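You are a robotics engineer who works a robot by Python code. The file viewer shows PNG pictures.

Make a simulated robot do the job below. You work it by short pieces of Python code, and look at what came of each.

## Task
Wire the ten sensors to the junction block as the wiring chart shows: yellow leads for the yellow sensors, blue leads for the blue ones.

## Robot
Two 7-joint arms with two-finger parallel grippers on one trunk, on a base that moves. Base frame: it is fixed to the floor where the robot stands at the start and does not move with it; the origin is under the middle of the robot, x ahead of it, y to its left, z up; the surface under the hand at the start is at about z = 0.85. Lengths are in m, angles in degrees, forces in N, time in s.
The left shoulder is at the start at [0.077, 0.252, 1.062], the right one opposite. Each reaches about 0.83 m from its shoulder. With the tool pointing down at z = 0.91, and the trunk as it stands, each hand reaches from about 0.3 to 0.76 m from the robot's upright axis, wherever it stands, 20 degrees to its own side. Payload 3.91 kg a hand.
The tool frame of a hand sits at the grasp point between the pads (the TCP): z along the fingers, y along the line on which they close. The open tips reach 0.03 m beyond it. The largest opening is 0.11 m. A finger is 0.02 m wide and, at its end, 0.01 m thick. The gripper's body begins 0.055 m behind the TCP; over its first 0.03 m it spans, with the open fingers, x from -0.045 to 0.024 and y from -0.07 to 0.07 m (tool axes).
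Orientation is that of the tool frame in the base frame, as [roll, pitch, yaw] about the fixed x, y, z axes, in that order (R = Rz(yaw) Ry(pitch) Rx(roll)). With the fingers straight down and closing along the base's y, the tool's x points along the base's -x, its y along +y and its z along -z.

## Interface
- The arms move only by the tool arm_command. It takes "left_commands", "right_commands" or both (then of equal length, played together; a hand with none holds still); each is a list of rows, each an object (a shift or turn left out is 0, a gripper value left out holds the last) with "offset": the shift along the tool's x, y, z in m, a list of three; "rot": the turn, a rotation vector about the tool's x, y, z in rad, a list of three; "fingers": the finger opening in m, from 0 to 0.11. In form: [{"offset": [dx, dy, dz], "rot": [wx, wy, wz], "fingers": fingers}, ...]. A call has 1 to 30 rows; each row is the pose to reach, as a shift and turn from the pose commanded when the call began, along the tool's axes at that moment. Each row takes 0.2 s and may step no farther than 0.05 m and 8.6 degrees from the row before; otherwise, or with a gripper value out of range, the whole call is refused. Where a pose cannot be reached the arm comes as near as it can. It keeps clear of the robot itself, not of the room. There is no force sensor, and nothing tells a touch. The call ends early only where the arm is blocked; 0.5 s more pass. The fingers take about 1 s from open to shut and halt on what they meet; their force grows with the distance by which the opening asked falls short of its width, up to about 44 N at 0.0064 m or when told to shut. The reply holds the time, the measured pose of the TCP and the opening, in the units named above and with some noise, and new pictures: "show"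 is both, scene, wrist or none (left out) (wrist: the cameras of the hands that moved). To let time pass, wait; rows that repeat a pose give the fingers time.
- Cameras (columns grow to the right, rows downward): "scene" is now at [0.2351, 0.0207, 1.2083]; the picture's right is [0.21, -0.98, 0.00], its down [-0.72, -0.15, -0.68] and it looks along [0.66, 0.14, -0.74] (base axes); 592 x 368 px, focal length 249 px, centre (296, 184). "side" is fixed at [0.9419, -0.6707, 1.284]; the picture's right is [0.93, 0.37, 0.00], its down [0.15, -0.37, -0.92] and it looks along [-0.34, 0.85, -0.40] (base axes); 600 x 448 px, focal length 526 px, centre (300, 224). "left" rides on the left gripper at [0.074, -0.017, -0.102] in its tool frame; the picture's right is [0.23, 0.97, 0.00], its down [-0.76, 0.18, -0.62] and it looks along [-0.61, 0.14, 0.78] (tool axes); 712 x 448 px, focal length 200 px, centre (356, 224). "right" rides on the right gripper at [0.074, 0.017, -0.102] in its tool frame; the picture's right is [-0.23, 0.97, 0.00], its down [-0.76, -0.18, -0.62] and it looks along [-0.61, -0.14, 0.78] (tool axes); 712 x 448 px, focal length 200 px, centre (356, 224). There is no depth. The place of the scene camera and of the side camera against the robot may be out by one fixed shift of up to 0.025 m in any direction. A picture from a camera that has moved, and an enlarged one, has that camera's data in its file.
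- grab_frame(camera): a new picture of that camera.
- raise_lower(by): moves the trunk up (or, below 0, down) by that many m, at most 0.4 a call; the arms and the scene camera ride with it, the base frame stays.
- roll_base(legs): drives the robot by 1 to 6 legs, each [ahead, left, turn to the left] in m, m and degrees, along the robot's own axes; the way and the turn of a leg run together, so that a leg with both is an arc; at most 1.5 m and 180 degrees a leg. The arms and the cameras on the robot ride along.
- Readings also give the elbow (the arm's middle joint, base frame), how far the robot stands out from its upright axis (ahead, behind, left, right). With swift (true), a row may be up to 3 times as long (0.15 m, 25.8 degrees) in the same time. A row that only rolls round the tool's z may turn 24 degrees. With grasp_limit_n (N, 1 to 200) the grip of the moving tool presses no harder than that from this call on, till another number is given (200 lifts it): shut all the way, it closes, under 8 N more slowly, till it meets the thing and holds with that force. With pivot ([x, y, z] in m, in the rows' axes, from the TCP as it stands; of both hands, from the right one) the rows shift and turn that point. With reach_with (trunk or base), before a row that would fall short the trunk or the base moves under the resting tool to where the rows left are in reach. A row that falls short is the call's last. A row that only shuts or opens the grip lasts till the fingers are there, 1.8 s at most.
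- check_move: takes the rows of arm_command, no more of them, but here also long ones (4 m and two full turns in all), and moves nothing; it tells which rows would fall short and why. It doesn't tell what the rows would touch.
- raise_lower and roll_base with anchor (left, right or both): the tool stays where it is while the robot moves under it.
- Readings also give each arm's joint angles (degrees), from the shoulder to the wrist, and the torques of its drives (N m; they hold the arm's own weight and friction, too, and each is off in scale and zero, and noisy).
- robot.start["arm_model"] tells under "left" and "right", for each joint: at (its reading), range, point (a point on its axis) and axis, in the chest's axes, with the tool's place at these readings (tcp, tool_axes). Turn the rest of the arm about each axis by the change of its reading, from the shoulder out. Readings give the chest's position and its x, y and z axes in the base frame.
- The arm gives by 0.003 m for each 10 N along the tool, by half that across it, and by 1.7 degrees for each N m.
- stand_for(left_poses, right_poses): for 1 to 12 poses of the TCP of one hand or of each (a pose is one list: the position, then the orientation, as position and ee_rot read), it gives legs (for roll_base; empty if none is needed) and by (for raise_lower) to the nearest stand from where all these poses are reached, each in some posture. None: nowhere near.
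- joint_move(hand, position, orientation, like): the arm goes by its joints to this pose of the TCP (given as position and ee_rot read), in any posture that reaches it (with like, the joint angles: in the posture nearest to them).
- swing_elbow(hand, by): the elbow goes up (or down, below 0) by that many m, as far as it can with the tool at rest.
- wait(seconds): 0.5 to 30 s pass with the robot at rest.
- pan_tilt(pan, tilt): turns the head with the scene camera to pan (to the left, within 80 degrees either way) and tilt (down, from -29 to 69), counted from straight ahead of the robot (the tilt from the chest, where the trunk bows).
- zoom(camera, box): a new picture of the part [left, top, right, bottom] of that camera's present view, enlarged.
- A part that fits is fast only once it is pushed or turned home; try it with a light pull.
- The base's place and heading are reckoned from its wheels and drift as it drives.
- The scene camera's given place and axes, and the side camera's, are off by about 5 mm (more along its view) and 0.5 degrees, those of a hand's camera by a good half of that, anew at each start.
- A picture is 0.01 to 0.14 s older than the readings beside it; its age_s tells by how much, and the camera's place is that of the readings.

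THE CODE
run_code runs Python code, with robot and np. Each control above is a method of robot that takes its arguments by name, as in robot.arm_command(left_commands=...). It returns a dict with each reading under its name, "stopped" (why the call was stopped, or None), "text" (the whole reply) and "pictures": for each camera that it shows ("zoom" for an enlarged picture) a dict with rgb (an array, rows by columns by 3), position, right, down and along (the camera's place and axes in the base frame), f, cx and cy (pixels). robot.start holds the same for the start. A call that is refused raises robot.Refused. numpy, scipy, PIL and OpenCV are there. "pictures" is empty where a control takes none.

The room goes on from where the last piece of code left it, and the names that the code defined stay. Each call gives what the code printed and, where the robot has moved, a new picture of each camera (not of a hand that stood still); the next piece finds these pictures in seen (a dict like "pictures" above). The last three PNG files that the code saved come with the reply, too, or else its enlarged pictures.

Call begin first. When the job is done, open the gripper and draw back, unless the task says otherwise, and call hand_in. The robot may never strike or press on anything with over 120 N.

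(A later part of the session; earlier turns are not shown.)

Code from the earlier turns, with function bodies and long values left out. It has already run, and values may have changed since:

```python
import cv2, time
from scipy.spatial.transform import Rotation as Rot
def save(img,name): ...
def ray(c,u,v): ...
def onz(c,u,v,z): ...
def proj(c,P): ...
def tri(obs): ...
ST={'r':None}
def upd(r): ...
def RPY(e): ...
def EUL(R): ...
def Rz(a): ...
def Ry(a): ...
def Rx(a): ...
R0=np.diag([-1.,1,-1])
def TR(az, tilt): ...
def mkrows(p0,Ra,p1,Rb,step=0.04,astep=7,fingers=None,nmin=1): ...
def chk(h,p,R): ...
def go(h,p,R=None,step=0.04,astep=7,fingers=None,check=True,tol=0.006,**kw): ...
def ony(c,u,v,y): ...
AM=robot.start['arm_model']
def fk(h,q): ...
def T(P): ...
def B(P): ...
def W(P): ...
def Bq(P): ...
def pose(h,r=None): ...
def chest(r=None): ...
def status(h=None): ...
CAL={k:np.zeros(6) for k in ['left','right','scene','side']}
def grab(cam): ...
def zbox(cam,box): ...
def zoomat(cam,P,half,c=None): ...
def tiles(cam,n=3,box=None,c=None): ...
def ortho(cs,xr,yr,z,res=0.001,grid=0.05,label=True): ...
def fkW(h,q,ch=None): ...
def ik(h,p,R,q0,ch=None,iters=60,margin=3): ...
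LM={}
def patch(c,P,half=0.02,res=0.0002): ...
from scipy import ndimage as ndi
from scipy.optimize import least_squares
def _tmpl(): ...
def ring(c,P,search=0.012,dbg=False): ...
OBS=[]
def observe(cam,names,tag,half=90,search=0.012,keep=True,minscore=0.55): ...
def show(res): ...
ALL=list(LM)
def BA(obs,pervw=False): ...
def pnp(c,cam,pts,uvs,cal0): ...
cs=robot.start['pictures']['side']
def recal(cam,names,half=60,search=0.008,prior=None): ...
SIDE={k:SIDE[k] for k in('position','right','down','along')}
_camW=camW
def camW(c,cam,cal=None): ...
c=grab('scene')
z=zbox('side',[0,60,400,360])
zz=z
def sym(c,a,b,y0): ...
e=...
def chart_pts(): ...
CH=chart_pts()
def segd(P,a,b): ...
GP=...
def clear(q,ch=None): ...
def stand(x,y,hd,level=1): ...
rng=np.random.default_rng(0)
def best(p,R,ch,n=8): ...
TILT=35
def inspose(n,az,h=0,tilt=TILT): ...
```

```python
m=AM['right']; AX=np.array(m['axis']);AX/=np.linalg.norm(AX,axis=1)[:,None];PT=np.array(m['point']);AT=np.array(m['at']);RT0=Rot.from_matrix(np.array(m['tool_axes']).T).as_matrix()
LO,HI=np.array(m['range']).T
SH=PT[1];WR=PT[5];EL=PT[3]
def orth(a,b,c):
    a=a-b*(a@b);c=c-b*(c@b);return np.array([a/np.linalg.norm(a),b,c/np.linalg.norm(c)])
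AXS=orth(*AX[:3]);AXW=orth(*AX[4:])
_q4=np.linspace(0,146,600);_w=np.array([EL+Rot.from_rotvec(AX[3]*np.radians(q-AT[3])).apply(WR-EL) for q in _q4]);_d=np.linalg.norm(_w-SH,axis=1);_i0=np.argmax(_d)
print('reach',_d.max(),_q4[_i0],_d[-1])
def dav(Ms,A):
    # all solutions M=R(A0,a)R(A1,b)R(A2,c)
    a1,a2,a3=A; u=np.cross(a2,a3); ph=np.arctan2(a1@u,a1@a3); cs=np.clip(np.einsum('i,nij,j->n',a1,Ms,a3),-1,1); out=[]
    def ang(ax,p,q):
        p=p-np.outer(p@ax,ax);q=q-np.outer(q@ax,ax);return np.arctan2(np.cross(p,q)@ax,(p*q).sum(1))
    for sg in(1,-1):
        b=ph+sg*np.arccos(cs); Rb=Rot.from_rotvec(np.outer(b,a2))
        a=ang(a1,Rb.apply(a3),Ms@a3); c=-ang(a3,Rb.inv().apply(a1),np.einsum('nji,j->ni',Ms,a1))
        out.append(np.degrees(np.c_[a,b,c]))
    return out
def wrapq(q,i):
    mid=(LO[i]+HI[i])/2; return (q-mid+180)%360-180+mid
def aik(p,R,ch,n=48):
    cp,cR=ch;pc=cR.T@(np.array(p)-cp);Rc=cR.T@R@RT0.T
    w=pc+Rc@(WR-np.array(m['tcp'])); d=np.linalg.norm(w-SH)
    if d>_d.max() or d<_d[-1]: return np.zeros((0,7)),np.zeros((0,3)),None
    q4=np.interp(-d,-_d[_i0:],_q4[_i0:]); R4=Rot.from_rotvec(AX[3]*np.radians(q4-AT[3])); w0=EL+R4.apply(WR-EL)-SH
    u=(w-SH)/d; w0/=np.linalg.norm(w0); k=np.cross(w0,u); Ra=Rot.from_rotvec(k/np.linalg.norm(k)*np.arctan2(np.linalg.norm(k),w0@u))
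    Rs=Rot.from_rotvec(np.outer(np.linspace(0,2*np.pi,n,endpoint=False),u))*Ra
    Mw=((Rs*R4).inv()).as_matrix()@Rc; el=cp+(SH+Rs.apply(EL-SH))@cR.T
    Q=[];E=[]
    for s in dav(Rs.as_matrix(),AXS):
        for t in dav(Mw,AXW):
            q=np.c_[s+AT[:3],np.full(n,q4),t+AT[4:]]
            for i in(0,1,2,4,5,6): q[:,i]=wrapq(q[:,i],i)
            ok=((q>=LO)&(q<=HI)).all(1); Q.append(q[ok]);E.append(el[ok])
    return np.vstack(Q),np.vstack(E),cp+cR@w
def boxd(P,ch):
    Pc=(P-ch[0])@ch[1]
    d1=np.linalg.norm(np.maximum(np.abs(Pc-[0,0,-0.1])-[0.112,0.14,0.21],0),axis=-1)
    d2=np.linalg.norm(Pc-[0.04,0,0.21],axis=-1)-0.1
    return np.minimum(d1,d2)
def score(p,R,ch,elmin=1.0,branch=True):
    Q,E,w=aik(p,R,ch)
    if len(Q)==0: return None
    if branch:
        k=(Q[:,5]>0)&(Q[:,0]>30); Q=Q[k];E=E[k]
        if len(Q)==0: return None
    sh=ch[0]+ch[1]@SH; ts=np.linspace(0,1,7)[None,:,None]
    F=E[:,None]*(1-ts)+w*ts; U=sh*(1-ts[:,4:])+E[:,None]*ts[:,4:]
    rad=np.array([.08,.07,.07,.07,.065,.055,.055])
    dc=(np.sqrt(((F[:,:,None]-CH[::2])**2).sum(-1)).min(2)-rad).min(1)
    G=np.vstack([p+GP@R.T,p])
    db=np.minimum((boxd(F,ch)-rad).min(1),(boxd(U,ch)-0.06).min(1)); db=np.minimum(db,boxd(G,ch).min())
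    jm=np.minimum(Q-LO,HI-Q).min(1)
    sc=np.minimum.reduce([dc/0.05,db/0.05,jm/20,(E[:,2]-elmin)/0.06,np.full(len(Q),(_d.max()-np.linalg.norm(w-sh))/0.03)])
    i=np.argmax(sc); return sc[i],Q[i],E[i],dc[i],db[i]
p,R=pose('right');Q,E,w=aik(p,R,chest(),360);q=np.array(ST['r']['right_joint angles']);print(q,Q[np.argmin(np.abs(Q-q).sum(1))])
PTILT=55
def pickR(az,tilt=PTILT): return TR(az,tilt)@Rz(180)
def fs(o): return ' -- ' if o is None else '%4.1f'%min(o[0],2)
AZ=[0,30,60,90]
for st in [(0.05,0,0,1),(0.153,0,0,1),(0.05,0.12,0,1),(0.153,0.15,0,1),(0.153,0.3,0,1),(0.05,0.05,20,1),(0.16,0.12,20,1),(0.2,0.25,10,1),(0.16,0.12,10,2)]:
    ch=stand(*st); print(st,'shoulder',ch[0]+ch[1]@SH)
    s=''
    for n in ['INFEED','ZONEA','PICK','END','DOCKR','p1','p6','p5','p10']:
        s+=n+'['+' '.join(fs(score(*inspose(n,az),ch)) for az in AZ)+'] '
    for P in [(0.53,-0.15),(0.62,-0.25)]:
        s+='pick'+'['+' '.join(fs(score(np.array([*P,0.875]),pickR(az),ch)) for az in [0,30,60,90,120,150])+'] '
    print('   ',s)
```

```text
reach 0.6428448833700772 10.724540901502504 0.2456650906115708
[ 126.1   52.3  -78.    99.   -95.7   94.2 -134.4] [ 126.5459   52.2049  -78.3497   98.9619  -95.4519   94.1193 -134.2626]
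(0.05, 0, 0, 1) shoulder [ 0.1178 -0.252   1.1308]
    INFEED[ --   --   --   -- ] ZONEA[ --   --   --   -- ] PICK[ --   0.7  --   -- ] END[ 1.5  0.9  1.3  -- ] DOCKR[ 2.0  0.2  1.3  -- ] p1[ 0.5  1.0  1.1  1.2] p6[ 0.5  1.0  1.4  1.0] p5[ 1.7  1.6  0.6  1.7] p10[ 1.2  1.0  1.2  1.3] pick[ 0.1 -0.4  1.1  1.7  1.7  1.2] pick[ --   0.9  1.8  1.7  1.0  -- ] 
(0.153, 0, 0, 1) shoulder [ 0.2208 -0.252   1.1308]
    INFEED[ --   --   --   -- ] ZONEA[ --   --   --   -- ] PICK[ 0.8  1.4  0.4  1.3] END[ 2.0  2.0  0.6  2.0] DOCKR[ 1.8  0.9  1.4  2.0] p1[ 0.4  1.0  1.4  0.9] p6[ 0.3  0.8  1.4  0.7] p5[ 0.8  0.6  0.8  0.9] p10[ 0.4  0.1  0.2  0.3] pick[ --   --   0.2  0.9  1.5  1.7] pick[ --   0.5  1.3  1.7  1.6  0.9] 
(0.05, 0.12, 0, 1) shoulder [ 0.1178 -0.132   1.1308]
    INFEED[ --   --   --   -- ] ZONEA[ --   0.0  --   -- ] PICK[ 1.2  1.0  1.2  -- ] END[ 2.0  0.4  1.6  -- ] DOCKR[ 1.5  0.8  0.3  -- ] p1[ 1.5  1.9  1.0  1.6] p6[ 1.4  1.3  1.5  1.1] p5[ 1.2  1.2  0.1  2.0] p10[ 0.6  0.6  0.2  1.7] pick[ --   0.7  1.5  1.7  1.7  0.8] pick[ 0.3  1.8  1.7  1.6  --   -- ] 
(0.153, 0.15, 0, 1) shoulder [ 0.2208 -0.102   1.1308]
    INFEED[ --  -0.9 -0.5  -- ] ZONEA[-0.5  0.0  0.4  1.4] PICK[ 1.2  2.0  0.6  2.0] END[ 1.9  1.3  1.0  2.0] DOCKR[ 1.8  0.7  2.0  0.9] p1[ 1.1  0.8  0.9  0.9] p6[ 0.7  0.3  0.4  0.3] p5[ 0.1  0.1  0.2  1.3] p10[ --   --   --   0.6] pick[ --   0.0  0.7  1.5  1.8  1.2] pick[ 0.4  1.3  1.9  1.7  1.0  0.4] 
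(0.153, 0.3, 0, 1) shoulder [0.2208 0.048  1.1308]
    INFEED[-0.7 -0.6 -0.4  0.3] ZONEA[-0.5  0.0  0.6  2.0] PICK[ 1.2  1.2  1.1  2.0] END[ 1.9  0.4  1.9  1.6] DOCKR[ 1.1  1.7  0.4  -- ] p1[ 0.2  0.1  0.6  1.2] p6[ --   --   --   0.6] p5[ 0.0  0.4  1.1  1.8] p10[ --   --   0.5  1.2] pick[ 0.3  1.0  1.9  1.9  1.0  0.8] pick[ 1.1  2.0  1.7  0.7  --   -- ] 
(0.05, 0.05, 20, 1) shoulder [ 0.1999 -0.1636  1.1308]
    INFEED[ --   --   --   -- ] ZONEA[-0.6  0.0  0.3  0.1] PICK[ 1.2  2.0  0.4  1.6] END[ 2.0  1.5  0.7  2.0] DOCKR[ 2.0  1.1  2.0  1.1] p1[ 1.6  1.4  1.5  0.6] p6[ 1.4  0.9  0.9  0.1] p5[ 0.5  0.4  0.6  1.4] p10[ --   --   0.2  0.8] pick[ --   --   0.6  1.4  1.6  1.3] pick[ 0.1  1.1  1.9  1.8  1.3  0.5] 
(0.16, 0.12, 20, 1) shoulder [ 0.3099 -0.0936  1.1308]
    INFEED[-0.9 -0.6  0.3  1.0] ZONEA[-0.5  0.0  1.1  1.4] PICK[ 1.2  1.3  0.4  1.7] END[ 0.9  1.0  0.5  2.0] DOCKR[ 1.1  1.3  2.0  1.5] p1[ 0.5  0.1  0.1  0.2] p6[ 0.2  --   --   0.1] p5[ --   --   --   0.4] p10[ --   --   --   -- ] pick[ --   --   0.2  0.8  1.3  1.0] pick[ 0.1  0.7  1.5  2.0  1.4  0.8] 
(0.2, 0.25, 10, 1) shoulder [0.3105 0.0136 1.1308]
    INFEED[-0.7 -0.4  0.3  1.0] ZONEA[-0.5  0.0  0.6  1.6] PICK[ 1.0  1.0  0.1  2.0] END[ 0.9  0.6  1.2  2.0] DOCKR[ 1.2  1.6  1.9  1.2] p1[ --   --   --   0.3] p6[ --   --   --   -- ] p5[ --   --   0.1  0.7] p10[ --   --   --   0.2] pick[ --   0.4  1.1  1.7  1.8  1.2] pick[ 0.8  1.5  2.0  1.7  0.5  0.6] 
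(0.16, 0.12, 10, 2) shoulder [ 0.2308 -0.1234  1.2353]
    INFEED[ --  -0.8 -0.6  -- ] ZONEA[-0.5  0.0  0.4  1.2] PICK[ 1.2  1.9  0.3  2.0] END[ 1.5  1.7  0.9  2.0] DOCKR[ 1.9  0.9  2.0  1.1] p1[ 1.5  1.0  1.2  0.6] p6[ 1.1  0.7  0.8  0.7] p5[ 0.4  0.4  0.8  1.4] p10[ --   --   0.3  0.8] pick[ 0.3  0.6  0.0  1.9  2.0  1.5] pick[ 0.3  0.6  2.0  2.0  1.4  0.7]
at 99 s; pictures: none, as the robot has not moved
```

```python
def LR(lean,psi):
    lean=np.asarray(lean,float); return Rot.from_rotvec(np.radians([lean[1],-lean[0],0])).as_matrix()@Rz(psi)@R0
def leanv(az,tilt): return tilt*np.array([np.cos(np.radians(az)),np.sin(np.radians(az))])
def decomp(R):
    z=R[:,2];t=np.degrees(np.arccos(np.clip(-z[2],-1,1)));az=np.degrees(np.arctan2(z[1],z[0]));l=leanv(az,t)
    M=Rot.from_rotvec(np.radians([l[1],-l[0],0])).as_matrix().T@R@R0
    return l,np.degrees(np.arctan2(M[1,0],M[0,0]))
def curpsi():
    l,psi=decomp(pose('right')[1]); q=ST['r']['right_joint angles']; _,_,pt=fkW('right',q); f=pt[5]-pt[3]
    est=-174+np.degrees(np.arctan2(f[1],f[0]))-q[6]
    return l,psi+360*np.round((est-psi)/360)
def plan(wps,step=0.03,astep=7.5):
    # wps: (p,lean,psi); psi is the continuous twist, about -290..+60
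    p0,_=pose('right'); l0,s0=curpsi(); out=[]
    for p,l,s in wps:
        p=p0 if p is None else np.array(p,float); l=l0 if l is None else np.array(l,float); s=s0 if s is None else s
        n=max(1,int(np.ceil(np.linalg.norm(p-p0)/step)),int(np.ceil(np.hypot(np.linalg.norm(l-l0),s-s0)*1.1/astep)))
        out+=[(p0+(p-p0)*i/n,LR(l0+(l-l0)*i/n,s0+(s-s0)*i/n)) for i in range(1,n+1)]
        p0,l0,s0=p,l,s
    return out
def torows(ps,fingers=None,ref=None):
    p0,Ra=ref or pose('right'); rows=[]
    for p,R in ps:
        row={'offset':(Ra.T@(p-p0)).tolist(),'rot':Rot.from_matrix(Ra.T@R).as_rotvec().tolist()}
        if fingers is not None: row['fingers']=float(fingers)
        rows.append(row)
    return rows
def pchk(ps):
    k=max(1,int(np.ceil(len(ps)/28))); sub=ps[k-1::k]
    if sub[-1] is not ps[-1]: sub.append(ps[-1])
    return robot.check_move(right_commands=torows(sub))['text']
def simq(ps):
    q=np.array(ST['r']['right_joint angles']);out=[]
    for p,R in ps:
        q,e=ik('right',p,R,q,None,15,0);out.append(q)
    return out
def run(ps,fingers=None,check=True,tol=0.006,minc=0.015,**kw):
    if check:
        t=pchk(ps)
        if 'every row is in reach' not in t: raise RuntimeError('CHECK '+t)
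        cl=np.array([clear(q) for q in simq(ps)]).min(0)
        if cl[0]<minc or cl[2]<0.015 or cl[1]<0.02: raise RuntimeError('CLEARANCE chart/table/wall %s'%cl)
    i=0
    while i<len(ps):
        n=len(ps)-i; n=n if n<=20 else int(np.ceil(n/np.ceil(n/20)))
        r=upd(robot.arm_command(right_commands=torows(ps[i:i+n],fingers),**kw)); i+=n
        if r['stopped']: raise RuntimeError('STOPPED '+str(r['stopped']))
        e=pose('right')[0]-ps[i-1][0]
        if np.linalg.norm(e)>tol: raise RuntimeError('off by %s %s'%(e,[l for l in r['text'].split('\n') if 'short' in l]))
def mv(*wps,step=0.03,astep=7.5,**kw): run(plan(wps,step,astep),**kw)
def settle(t=0.5): return upd(robot.wait(seconds=t))
def grip(w,**kw):
    return upd(robot.arm_command(right_commands=[{'fingers':float(w)}],**kw))['right_grip_width']
def st():
    p,R=pose('right'); l,s=curpsi(); r=ST['r']
    print('p',p,'az %.1f tilt %.1f psi %.1f'%(np.degrees(np.arctan2(l[1],l[0])),np.linalg.norm(l),s),'w',r['right_grip_width'],'q',r['right_joint angles'],'elb',W(r['right_elbow']).round(3),'clr',np.round(clear(r['right_joint angles']),3))
# plug model: (s from tip, radius)
PROF=dict(tip=[(0.0025,0.0045),(0.0088,0.0045)],nut=[(0.0105,0.0074),(0.0208,0.0074)],body=[(0.0225,0.0071),(0.0392,0.0071)],t1=[(0.0404,0.0067),(0.0432,0.0048)],t2=[(0.0442,0.0044),(0.051,0.0029)])
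def pmodel(t,a,cp,parts):
    P=[];Q=[];K=[]
    v=cp-t; vs=v@a; vp=v-vs*a; D=np.linalg.norm(vp); e1=vp/D; e2=np.cross(a,e1)
    for k in parts:
        if k in PROF:
            (s0,r0),(s1,r1)=PROF[k]; dr=(r1-r0)/(s1-s0); n=max(3,int((s1-s0)/0.001))
            for s in np.linspace(s0,s1,n):
                r=r0+dr*(s-s0); c=(r+dr*(vs-s))/D
                if abs(c)>0.97: continue
                for sg in(1,-1):
                    nn=c*e1+sg*np.sqrt(1-c*c)*e2; P.append(t+a*s+r*nn); Q.append(a+dr*nn); K.append((k,nn))
        else:
            s,r,sg={'bn':(0.0215,0.0072,-1),'nf':(0.0095,0.0071,-1),'end':(0.0,0.0034,-1)}[k]
            far=(k in('end',)) and vs<0
            for th in np.radians(np.linspace(-62,62,15)):
                nn=np.cos(th)*e1*(-1 if far else 1)+np.sin(th)*e2; P.append(t+a*s+r*nn);Q.append(np.cross(a,nn));K.append((k,-a))
    return np.array(P),np.array(Q),K
def colmap(rgb,col):
    f=rgb.astype(np.float32); R_,G_,B_=f[...,0],f[...,1],f[...,2]
    return (np.minimum(R_,G_)-B_)/(np.maximum(R_,G_)+20) if col=='y' else (B_-np.maximum(R_,G_))/(B_+20)
def azv(az,el=0): return np.array([np.cos(np.radians(az))*np.cos(np.radians(el)),np.sin(np.radians(az))*np.cos(np.radians(el)),np.sin(np.radians(el))])
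def edges(c,t,a,parts,col,rng_mm):
    P,Q,K=pmodel(t,a,c['position'],parts); uv=proj(c,P); tg=proj(c,P+Q*1e-4)-uv; n=np.c_[-tg[:,1],tg[:,0]];n/=np.linalg.norm(n,axis=1)[:,None]
    o=proj(c,P+np.array([k[1] for k in K])*1e-4)-uv; n*=np.sign((n*o).sum(1))[:,None]
    ppm=c['f']/((P.mean(0)-c['position'])@c['along'])/1000; ds=np.arange(-rng_mm*ppm-2,rng_mm*ppm+2.01,0.25)
    key='cm'+col
    if key not in c: c[key]=cv2.GaussianBlur(colmap(c['rgb'],col),(0,0),0.9); c['gr']=cv2.GaussianBlur(c['rgb'].astype(np.float32).mean(2),(0,0),0.9)
    S=uv[:,None]+n[:,None]*ds[None,:,None]-0.5
    I=ndi.map_coordinates(c[key],[S[...,1],S[...,0]],order=1,mode='nearest'); G=ndi.map_coordinates(c['gr'],[S[...,1],S[...,0]],order=1,mode='nearest')
    metal=np.array([k[0] in('tip','nut','nf','end') for k in K])
    g=np.where(metal[:,None],np.abs(np.gradient(G,axis=1))/100,-np.gradient(I,axis=1))*4
    g=ndi.gaussian_filter1d(g,2,axis=1); j=np.argmax(g*np.exp(-0.5*(ds/(ds[-1]*1.2))**2),1); w=g[np.arange(len(j)),j]
    H,Wd=c['rgb'].shape[:2]
    ok=(w>np.where(metal,0.025,0.05))&(j>1)&(j<len(ds)-2)&(uv>2).all(1)&(uv[:,0]<Wd-2)&(uv[:,1]<H-2)
    return uv+n*ds[j][:,None],n,ok,ppm,P
def fitplug(cs,t,a,col,parts=('body','t1','t2','bn'),flat=False,rngs=(3,1.5,0.8,0.5),prior=None):
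    t=np.array(t,float);a=np.array(a,float);t00,a00=t.copy(),a.copy()
    for rg in rngs:
        E=[edges(c,t,a,parts,col,rg) for c in cs]; mid=t+a*0.025
        def f(x):
            R=Rot.from_rotvec(x[3:]).as_matrix()
            e=[(((proj(c,mid+x[:3]+(P-mid)@R.T)-uv)*n).sum(1)/ppm)[ok] for c,(uv,n,ok,ppm,P) in zip(cs,E)]
            an=R@a;mn=mid+x[:3]
            pr=[[x[3:]@a*1e3],x[:3]*10,x[3:]*0.2]
            if flat: pr+=[[(mn[2]-0.8573)*1e4,an[2]*300]]
            if prior: pr+=[prior(mn-an*0.025,an)]
            return np.concatenate(e),np.concatenate(pr)
        def g(x):
            e,pr=f(x); sc=max(0.12,rg*0.2); return np.r_[np.sign(e)*sc*np.sqrt(np.log1p((e/sc)**2)),pr]
        s=least_squares(g,np.zeros(6),x_scale=[1e-3]*3+[.02]*3)
        a=Rot.from_rotvec(s.x[3:]).apply(a); t=mid+s.x[:3]-a*0.025
    e=f(s.x)[0]
    return t,a,dict(n=len(e),inl=int((np.abs(e)<0.25).sum()),med=round(float(np.median(np.abs(e))),3) if len(e) else 9,E=E)
def overlay(c,t,a,im=None,E=None,colr=(255,0,0)):
    im=c['rgb'].copy() if im is None else im
    P,Q,K=pmodel(t,a,c['position'],['tip','nut','body','t1','t2','bn','nf','end'])
    for u,v in proj(c,P): cv2.circle(im,(int((u-.5)*16),int((v-.5)*16)),14,colr,-1,cv2.LINE_AA,4)
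    return im
def blobs(c,P,col,half=0.05,res=0.0004):
    im=ortho([c],(P[0]-half,P[0]+half),(P[1]-half,P[1]+half),0.8573,res,grid=None); mk=(colmap(im,col)>0.35).astype(np.uint8)
    dt=cv2.distanceTransform(mk,cv2.DIST_L2,5)*res; lab,n=ndi.label(dt>0.0052); out=[]
    for i in range(1,n+1):
        ij=np.argwhere(lab==i)
        if not 40<len(ij)<1100: continue
        cen=ij.mean(0); g=np.argwhere(mk>0)-cen; rr=np.linalg.norm(g,axis=1)*res
        _,_,vt=np.linalg.svd(ij-cen,full_matrices=False); d=vt[0]
        s=g@d*res; l=np.abs(g@[-d[1],d[0]])*res
        if ((s>0.011)&(s<0.02)&(l<0.004)).sum()<((s<-0.011)&(s>-0.02)&(l<0.004)).sum(): d=-d
        a=np.array([-d[0],-d[1],0]); C=np.array([P[0]+half-cen[0]*res,P[1]+half-cen[1]*res,0.8573])
        out.append((C-a*0.0335,a,C))
    return sorted(out,key=lambda o:np.linalg.norm(o[2][:2]-np.array(P[:2])))
def tipaz(a): return np.degrees(np.arctan2(-a[1],-a[0]))
def findplug(P,col,cam='right',half=None,name='a.png',flat=True):
    P=np.array([P[0],P[1],0.8573]); c=grab(cam)
    half=half or max(60,c['f']*0.07/((P-c['position'])@c['along']))
    z=zoomat(cam,P,half,c); b=blobs(z,P,col)
    if not b: save(z['rgb'],name); raise RuntimeError('no plug')
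    t,a,info=fitplug([z],b[0][0],b[0][1],col,flat=flat); save(overlay(z,t,a),name)
    print('plug tip',t,'body',t+a*0.031,'az %.1f'%tipaz(a),{k:info[k] for k in('n','inl','med')})
    return t,a
st()
mv(([0.55,-0.2,1.02],[0,0],0),([0.47,-0.10,0.95],leanv(138,25),-42),fingers=0.024); settle(); st()
t,a=findplug([0.457,-0.087],'y')
```

```text
p [ 0.7207 -0.3003  1.0985] az 0.9 tilt 19.9 psi 0.1 w 0.1096 q [126.1, 52.3, -78.0, 99.0, -95.7, 94.2, -134.4] elb [ 0.442 -0.497  1.175] clr [0.453 0.256 0.325]
p [ 0.4692 -0.1     0.9522] az 138.3 tilt 24.7 psi -41.9 w 0.0237 q [108.5, 42.5, -84.3, 130.0, -75.0, 78.7, -52.5] elb [ 0.482 -0.459  1.103] clr [0.272 0.185 0.486]
plug tip [ 0.4409 -0.064   0.8573] body [ 0.4617 -0.0871  0.8573] az 132.0 {'n': 50, 'inl': 45, 'med': 0.038}
at 103 s; pictures: scene, right, side, a.png
```

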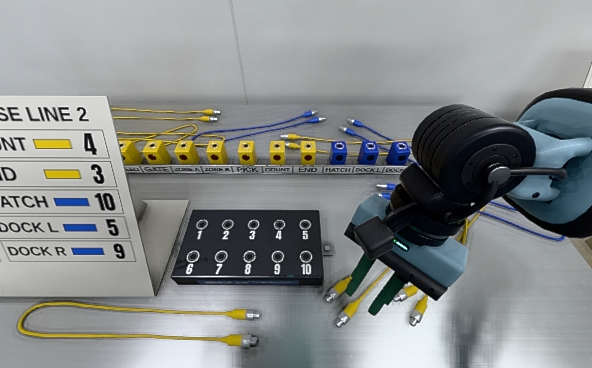

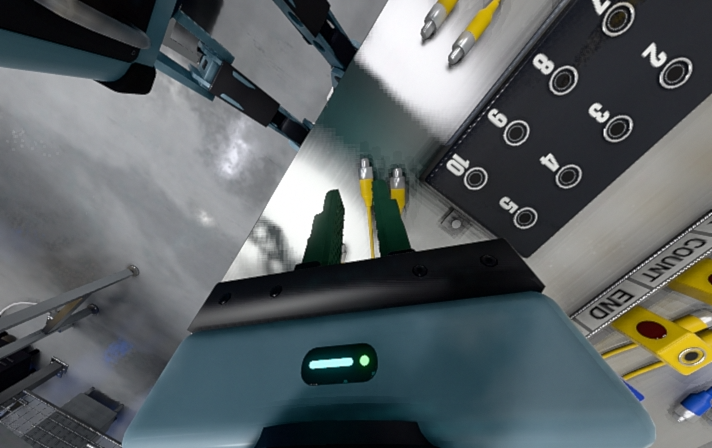

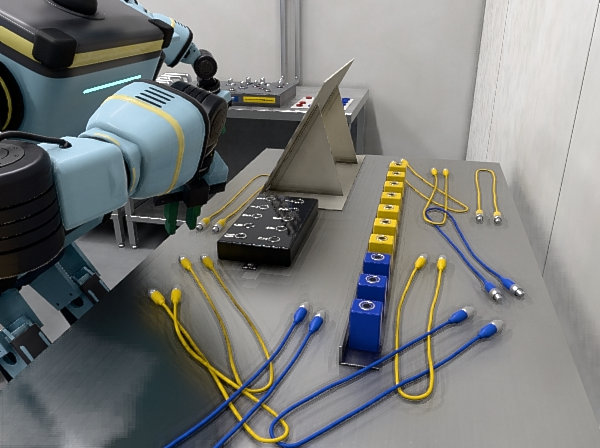

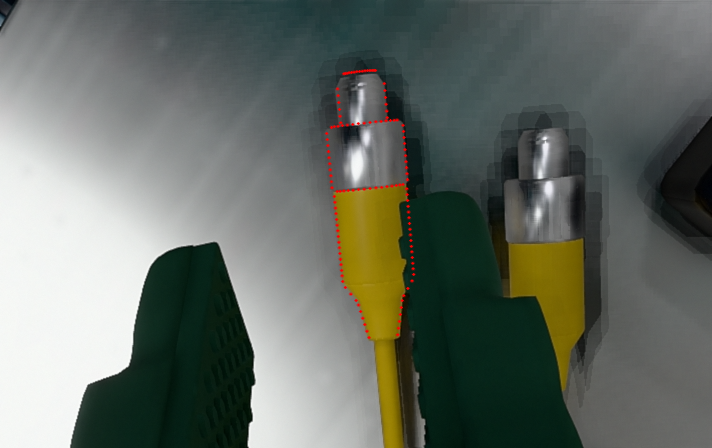

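```python
P=np.array([0.462,0.105,0.8573])
zs=[zoomat('scene',P,50),zoomat('side',P,50),zoomat('right',P,70)]
b=blobs(zs[0],P,'y'); 
t1,a1,info=fitplug(zs,b[0][0],b[0][1],'y'); print(t1,a1,t1+a1*0.025,info['n'],info['inl'],info['med'])
FB=np.array([[x,y,z] for x in(-0.01,0.01) for y in(-1,1) for z in(0.03,)])
def drawfing(c,im=None):
    im=c['rgb'].copy() if im is None else im; p,R=pose('right'); w=ST['r']['right_grip_width']/2
    for sg in(1,-1):
        for y in(w,w+0.01):
            pts=p+np.array([[-.01,sg*y,0],[-.01,sg*y,.03],[.01,sg*y,.03],[.01,sg*y,0]])@R.T
            cv2.polylines(im,[((proj(c,pts)-.5)*16).astype(np.int32)],False,(255,0,255),1,cv2.LINE_AA,4)
    return im
def pickpose(t,az,h=0.0015,s=0.0285,tilt=55):
    R=pickR(az,tilt); C=t-azv(az)*s; C[2]=0.85+h
    return C-R@np.array([-0.01,0,0.03]),leanv(az,tilt),az-180
az=tipaz(a); pp,l,psi=pickpose(t,az,0.03)
mv((pp,l,psi)); settle(); st()
p,R=pose('right')
save(np.vstack([drawfing(zoomat('scene',p+R[:,2]*0.015,50)),zoomat('scene',p,130)['rgb']]),'b.png')
save(drawfing(zoomat('right',p+R[:,2]*0.02,70)),'c.png')
t,a=findplug([0.457,-0.087],'y')
```

```text
[0.4547 0.0491 0.8557] [0.0378 0.9991 0.017 ] [0.4557 0.0741 0.8561] 158 124 0.115
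p [ 0.4731 -0.0998  0.9045] az 131.8 tilt 55.3 psi -48.2 w 0.0237 q [91.0, 49.7, -82.1, 118.3, -57.0, 67.3, -76.9] elb [ 0.436 -0.489  1.034] clr [0.295 0.099 0.439]
plug tip [ 0.4398 -0.0653  0.8573] body [ 0.4606 -0.0883  0.8573] az 132.1 {'n': 61, 'inl': 48, 'med': 0.067}
at 105 s; pictures: scene, right, side, b.png, c.png, a.png
```

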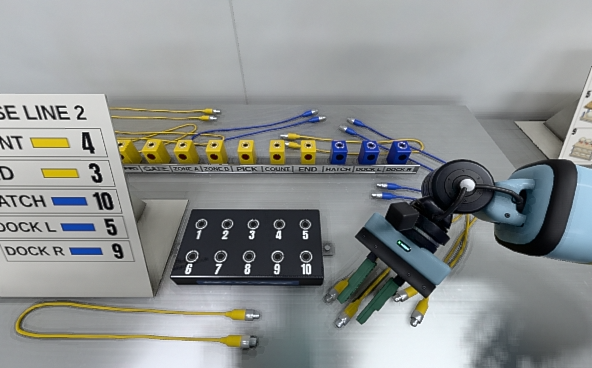

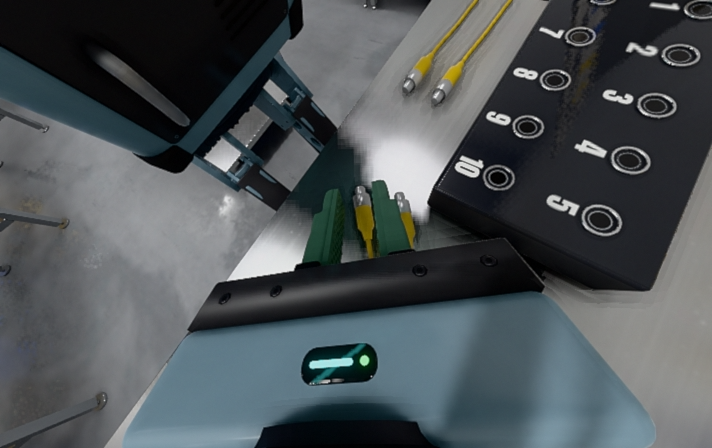

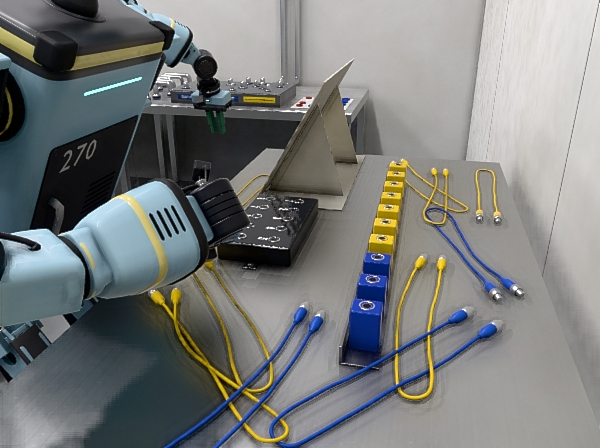

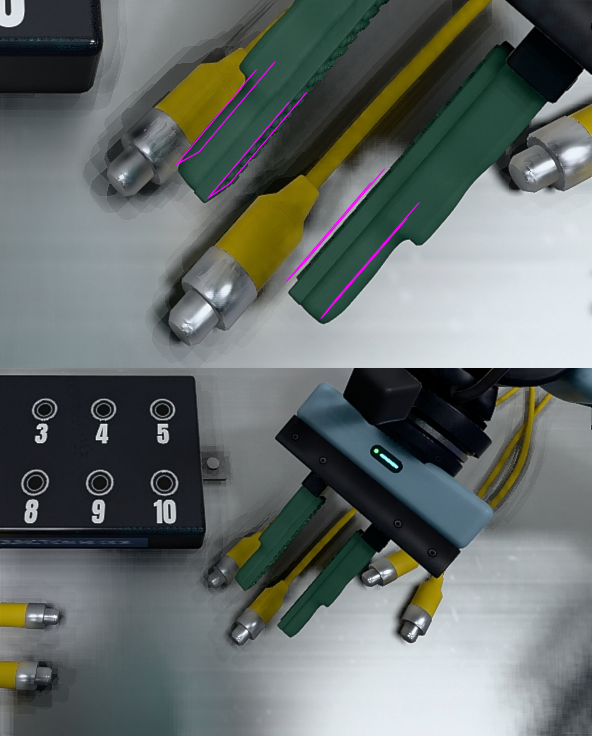

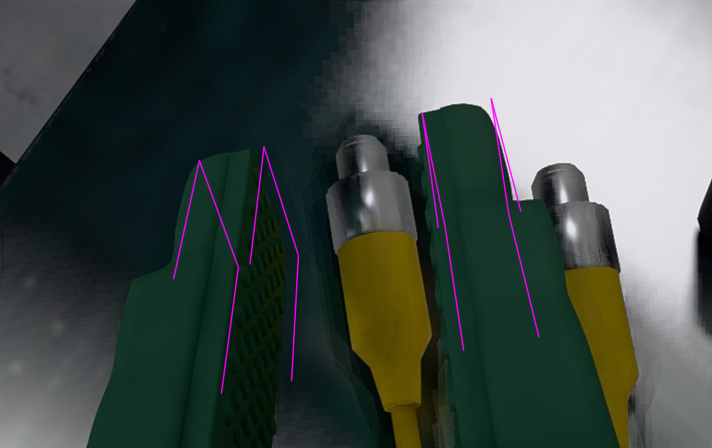

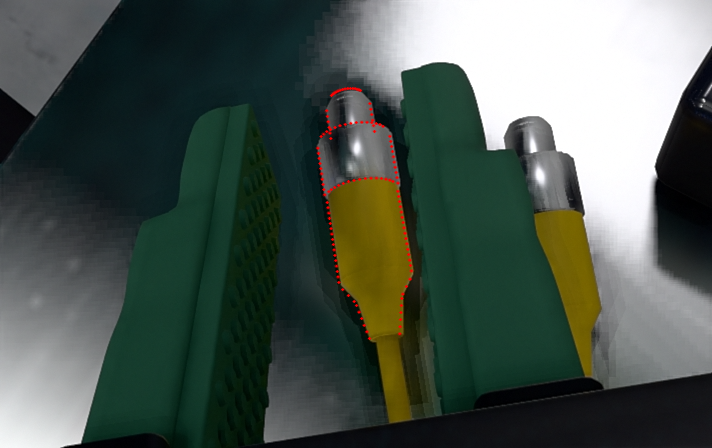

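```python
def nudge(dp=(0,0,0),dr=(0,0,0),n=1,about=None,**kw):
    p,R=pose('right'); dp=np.array(dp,float); dr=np.array(dr,float); ps=[]
    for i in range(1,n+1):
        D=Rot.from_rotvec(dr*i/n).as_matrix(); q=p if about is None else about+D@(p-about)
        ps.append((q+dp*i/n,D@R))
    r=upd(robot.arm_command(right_commands=torows(ps),**kw))
    if r['stopped']: raise RuntimeError('STOPPED '+str(r['stopped']))
    return r
def fine(p,R,tol=0.0005,n=3):
    for i in range(n):
        p0,R_=pose('right'); e=p-p0; w=Rot.from_matrix(R@R_.T).as_rotvec()
        if np.linalg.norm(e)<tol and np.linalg.norm(w)<0.006: break
        nudge(e,w,max(1,int(np.ceil(np.linalg.norm(e)/0.004))))
    return (pose('right')[0]-p)*1000
az=tipaz(a)
pp,l,psi=pickpose(t,az,0.008); mv((pp,l,psi),step=0.01); print(fine(pp,LR(l,psi)))
t,a=findplug([0.457,-0.087],'y'); az=tipaz(a)
pp,l,psi=pickpose(t,az,0.0015); print(fine(pp,LR(l,psi))); st(); print(ST['r']['right_joint torques'])
print(grip(0.0)); st(); print(ST['r']['right_joint torques'])
p,R=pose('right'); HT=R.T@(t-p); HA=R.T@a; print('in hand',HT,HA)
nudge([0,0,0.03],n=4); settle(); st()
p,R=pose('right'); z=zoomat('right',p+R@(HT+HA*0.02),60); save(overlay(z,p+R@HT,R@HA),'a.png')
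z=zoomat('scene',p+R@(HT+HA*0.02),50); save(overlay(z,p+R@HT,R@HA),'b.png')
```

```text
[-1.4376  1.4219 -1.6988]
plug tip [ 0.4398 -0.0649  0.8573] body [ 0.4606 -0.0879  0.8573] az 132.2 {'n': 62, 'inl': 45, 'med': 0.081}
[-0.8589  0.1427  0.7012]
p [ 0.4708 -0.0998  0.8776] az 132.3 tilt 55.3 psi -47.7 w 0.0237 q [88.2, 48.9, -83.0, 116.4, -59.1, 66.8, -79.5] elb [ 0.432 -0.486  1.023] clr [0.294 0.077 0.44 ]
[15.88, 3.24, 5.81, 2.05, 1.01, -0.18, 0.06]
0.0133
p [ 0.4708 -0.0998  0.8777] az 132.5 tilt 54.8 psi -47.9 w 0.0133 q [88.4, 48.8, -83.1, 116.5, -59.4, 67.0, -78.9] elb [ 0.436 -0.486  1.026] clr [0.294 0.078 0.44 ]
[14.97, 3.12, 6.11, 1.97, 1.03, -0.35, 0.04]
in hand [0.0102 0.0007 0.0499] [-0.5764 -0.0014 -0.8172]
p [ 0.4719 -0.1013  0.9081] az 132.4 tilt 54.9 psi -47.9 w 0.0133 q [90.8, 49.6, -80.9, 118.7, -57.2, 68.5, -75.8] elb [ 0.437 -0.487  1.034] clr [0.295 0.102 0.439]
at 112 s; pictures: scene, right, side, a.png, b.png
```

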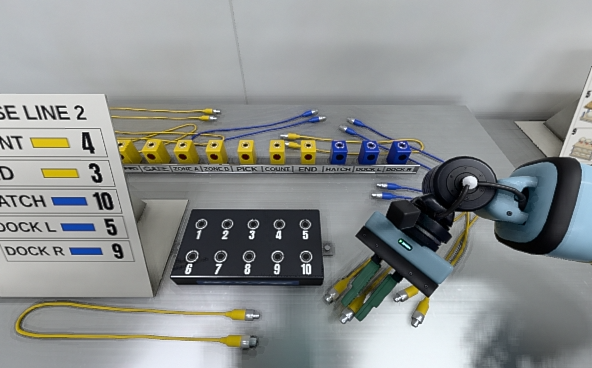

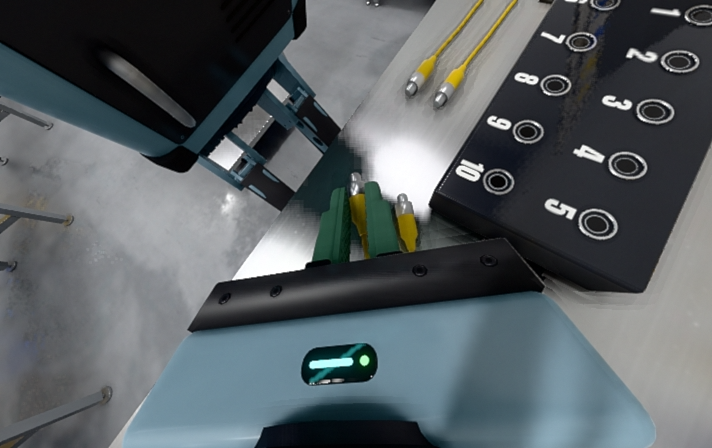

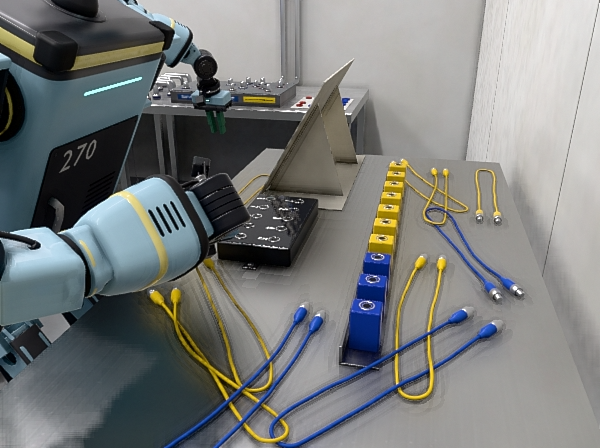

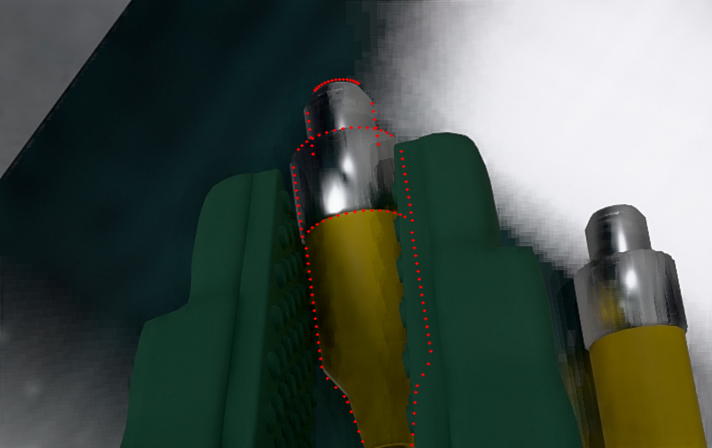

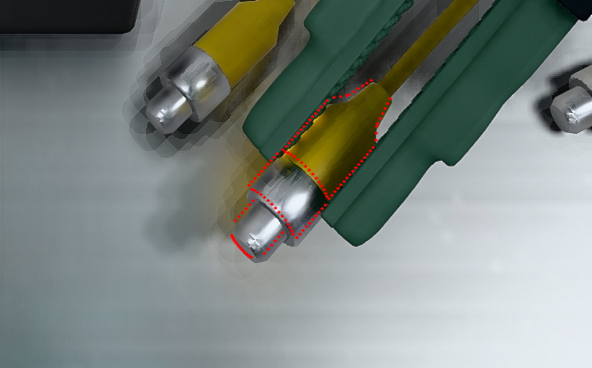

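```python
def tippose(P,az,tilt=35):
    return np.array(P)-TR(az,tilt)@HT
mv(([0.50,-0.08,0.99],leanv(132,45),-48))
mv(([0.55,0.0,1.03],leanv(60,15),10),(tippose(LM['p2']+[0,0,0.05],35),leanv(35,35),35)); st()
p0=pose('right')[0]
for i in range(4):
    settle(); print((pose('right')[0]-p0)*1000,chest()[0])
for d in ([0.001,0,0],[0.001,0,0],[0,0.001,0],[0,0.001,0],[0,0,-0.003],[-0.001,0,0],[0,-0.001,0],[0,0,0]):
    p0=pose('right')[0]; nudge(d); p1=pose('right')[0]; settle(); print(d,(p1-p0)*1000,(pose('right')[0]-p0)*1000)
```

```text
p [0.5779 0.1029 0.981 ] az 34.2 tilt 35.3 psi 34.8 w 0.0133 q [121.8, 5.9, -94.5, 114.3, -121.9, 75.9, -100.7] elb [ 0.554 -0.259  1.162] clr [0.071 0.225 0.442]
[-0.015  -0.0989 -0.1   ] [ 0.2029 -0.0008  1.1473]
[ 0.069  -0.2127 -0.1   ] [ 0.2029 -0.0008  1.1473]
[ 0.069  -0.2127 -0.1   ] [ 0.2029 -0.0008  1.1473]
[ 0.069  -0.2127 -0.1   ] [ 0.2029 -0.0008  1.1473]
[0.001, 0, 0] [-0.1138 -0.0839 -0.9   ] [-0.1288 -0.1828 -1.    ]
[0.001, 0, 0] [2.1362 0.0815 0.7   ] [2.2351 0.0665 0.8   ]
[0, 0.001, 0] [-0.6656  1.6177 -0.9   ] [-0.7645  1.6327 -0.9   ]
[0, 0.001, 0] [0.5542 0.3207 1.    ] [0.5691 0.4196 1.    ]
[0, 0, -0.003] [ 0.737  0.192 -3.2  ] [ 0.8359  0.177  -3.3   ]
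[-0.001, 0, 0] [-1.6061  0.7486  0.1   ] [-1.705   0.7635  0.1   ]
[0, -0.001, 0] [-0.545  -0.9289 -0.2   ] [-0.545  -0.9289  0.    ]
[0, 0, 0] [ 0.0989 -0.015   0.    ] [ 0.0989 -0.015   0.    ]
at 127 s; pictures: scene, right, side
```

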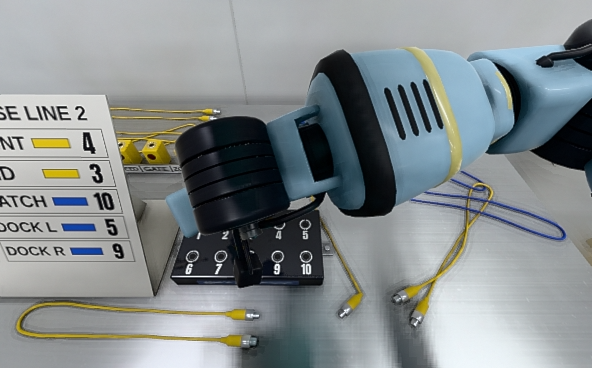

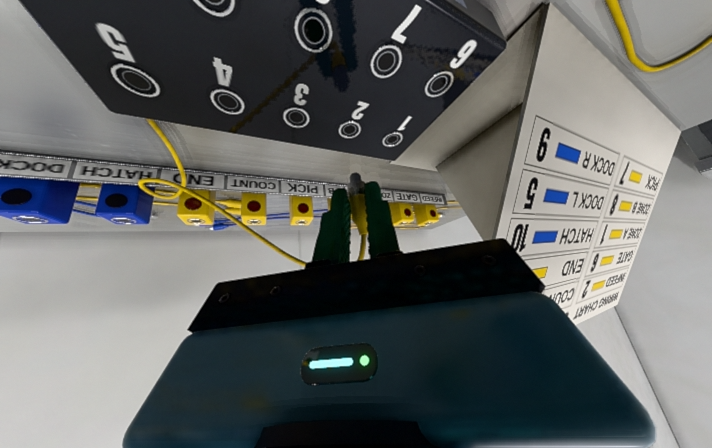

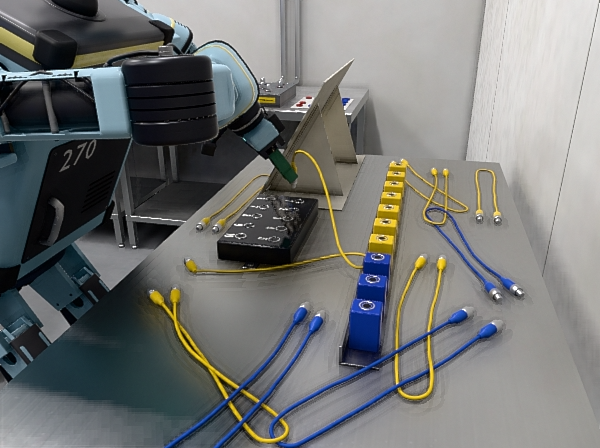

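```python
def locate(names,half=90,search=0.005,verbose=True,cam='right'):
    # correction (R,t about camera position) of the reported camera pose, from rings
    n0=len(OBS); observe(cam,names,'tmp',half=half,search=search); ob=OBS[n0:]; del OBS[n0:]
    if not ob: return np.zeros(6),[]
    cs_=[camW(o['raw'],cam) for o in ob]
    def f(x):
        e=[(proj(adj(c,x),LM[o['n']])-o['uv'])/c['f']*((LM[o['n']]-c['position'])@c['along'])/5e-5 for c,o in zip(cs_,ob)]
        return np.r_[np.ravel(e),x/np.array([1.5e-3,1.5e-3,7e-4]+[1.5e-3]*3)]
    s=least_squares(f,np.zeros(6),x_scale=1e-3,loss='soft_l1',f_scale=2)
    if verbose: print('locate',[o['n'] for o in ob],'shift mm',(s.x[:3]*1000).round(2),'deg',np.degrees(s.x[3:]).round(2),'res mm',(np.abs(s.fun[:-6]).max()*0.05).round(2))
    return s.x,[o['n'] for o in ob]
def adj(c,x):
    D=Rot.from_rotvec(x[3:]).as_matrix(); o=dict(c); o['position']=c['position']+x[:3]
    for k in('right','down','along'): o[k]=D@c[k]
    return o
def toolpose(x):
    c=grab('right'); p,R=pose('right'); D=Rot.from_rotvec(x[3:]).as_matrix()
    return c['position']+x[:3]+D@(p-c['position']),D@R
def bright(im,g=0.6): return (255*(im/255.)**g).astype(np.uint8)
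PORTS=['p%d'%i for i in range(1,11)]
x,_=locate(PORTS); p,R=toolpose(x)
t=p+R@HT;a=R@HA
z1=adj(zoomat('right',t+a*0.015,60),x); z2=zoomat('side',t+a*0.015,50)
save(bright(overlay(z1,t,a)),'a.png'); save(bright(overlay(z2,t,a)),'b.png')
t2,a2,info=fitplug([z1,z2],t,a,'y',parts=('tip','nut','body','t1','t2','bn'),rngs=(1.5,1,0.6,0.4)); print(info['n'],info['inl'],info['med'])
print('pred',t,a,'fit',t2,a2,'in hand',R.T@(t2-p),R.T@a2)
save(np.hstack([bright(overlay(z1,t2,a2)),bright(overlay(z2,t2,a2))]),'c.png')
```

```text
locate ['p1', 'p2', 'p3', 'p4', 'p5', 'p6', 'p7', 'p8'] shift mm [-0.29 -0.8   0.7 ] deg [-0.02  0.   -0.02] res mm 0.03
110 76 0.138
pred [0.5948 0.116  0.9316] [-0.0039  0.0028  1.    ] fit [0.5948 0.1156 0.9304] [-0.0072 -0.0068  1.    ] in hand [0.0111 0.0003 0.0508] [-0.5696 -0.0073 -0.8219]
at 127 s; pictures: a.png, b.png, c.png
```

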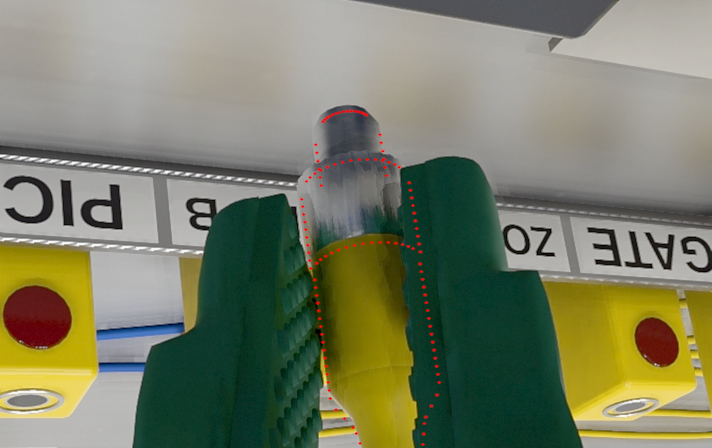

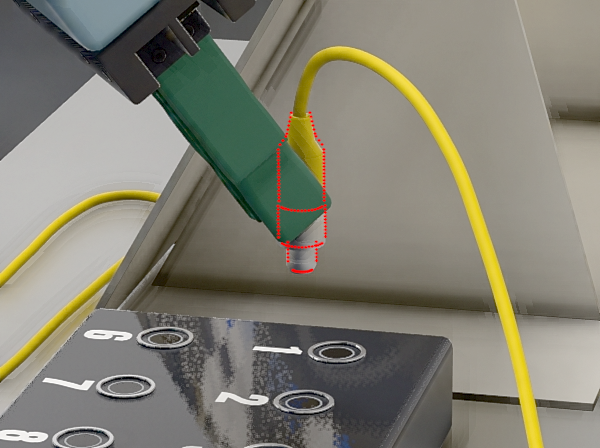

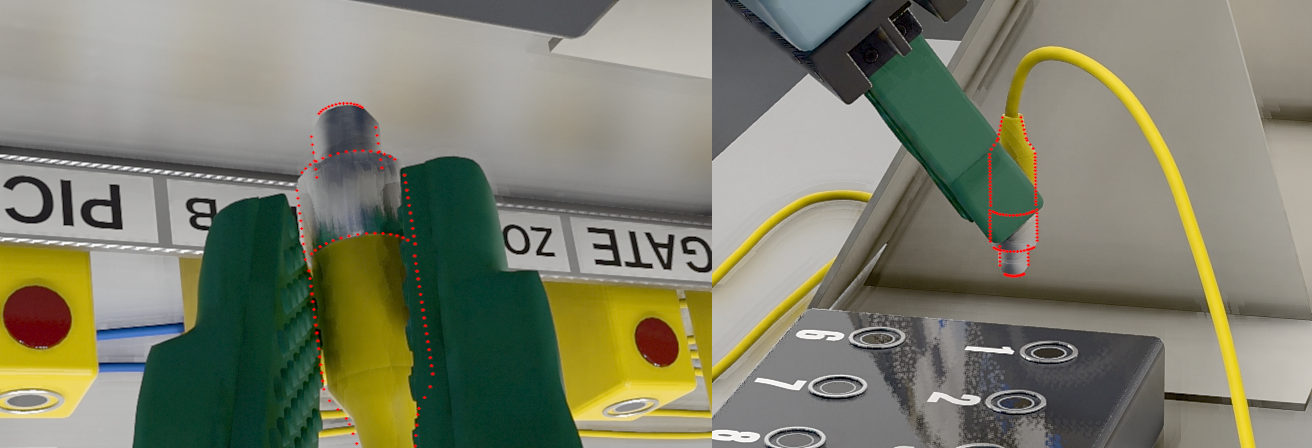

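```python
HT=R.T@(t2-p);HA=R.T@a2
def tipnow(x=None):
    p,R=pose('right') if x is None else toolpose(x); return p+R@HT,R@HA
def measure(n,col,names,aux=('side',),update=True,pics=True,parts=('tip','nut','body','t1','t2','bn')):
    global HT,HA
    x,seen_=locate(names); p,R=toolpose(x); t=p+R@HT;a=R@HA
    zs=[adj(zoomat('right',t+a*0.008,60),x)]+[zoomat(k,t+a*0.015,50) for k in aux]
    t0_,a0_=t,a
    pr=lambda tt,aa:np.r_[(tt-t0_)/1e-3*0.15,(aa-a0_)/0.02*0.15]
    t2,a2,info=fitplug(zs,t,a,col,parts=parts,rngs=(1.5,1,0.6,0.4),prior=pr)
    print('fit',info['n'],info['inl'],info['med'],'change mm',((t2-t)*1000).round(2),'tip-socket mm',((t2-LM[n])*1000).round(2),'lean deg',np.degrees(a2[:2]).round(1))
    if update: HT=R.T@(t2-p);HA=R.T@a2
    if pics:
        ims=[]
        for z in zs:
            im=overlay(z,t2,a2); th=np.linspace(0,2*np.pi,40)
            for u,v in proj(z,LM[n]+np.c_[np.cos(th),np.sin(th),0*th]*0.0058): cv2.circle(im,(int((u-.5)*16),int((v-.5)*16)),12,(0,255,0),-1,cv2.LINE_AA,4)
            ims.append(np.pad(bright(im,0.7),((0,448-im.shape[0]),(0,0),(0,0))))
        save(np.hstack(ims),'m.png')
    return t2,a2,x
def step_to(n,h,t,a,rot=True,dz=0.004):
    d=LM[n]+[0,0,h]-t; w=np.cross(a,[0,0,1]) if rot else np.zeros(3)
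    nudge(d,w,max(1,int(np.ceil(np.linalg.norm(d)/dz))),about=t)
step_to('p2',0.012,t2,a2,dz=0.008); 
t,a,x=measure('p2','y',PORTS,pics=False)
step_to('p2',0.004,t,a)
t,a,x=measure('p2','y',PORTS); print(ST['r']['right_joint torques'])
```

```text
locate ['p1', 'p2', 'p3', 'p4', 'p5', 'p6', 'p7', 'p8', 'p9'] shift mm [-0.2  -0.44  0.04] deg [-0.02  0.01 -0.07] res mm 0.03
fit 89 65 0.084 change mm [-0.08  0.09  1.84] tip-socket mm [-0.71  0.97 12.05] lean deg [-0.1  0.5]
locate ['p1', 'p2', 'p3', 'p4', 'p5', 'p6', 'p7', 'p8', 'p9'] shift mm [-0.5   0.51  0.21] deg [ 0.02  0.03 -0.01] res mm 0.03
fit 95 67 0.132 change mm [-1.26 -0.98 -1.04] tip-socket mm [ 0.25 -0.54  4.87] lean deg [0.7 0.7]
[17.6, 1.29, 6.83, 0.47, -0.62, -0.3, 0.03]
at 129 s; pictures: scene, right, side, m.png
```

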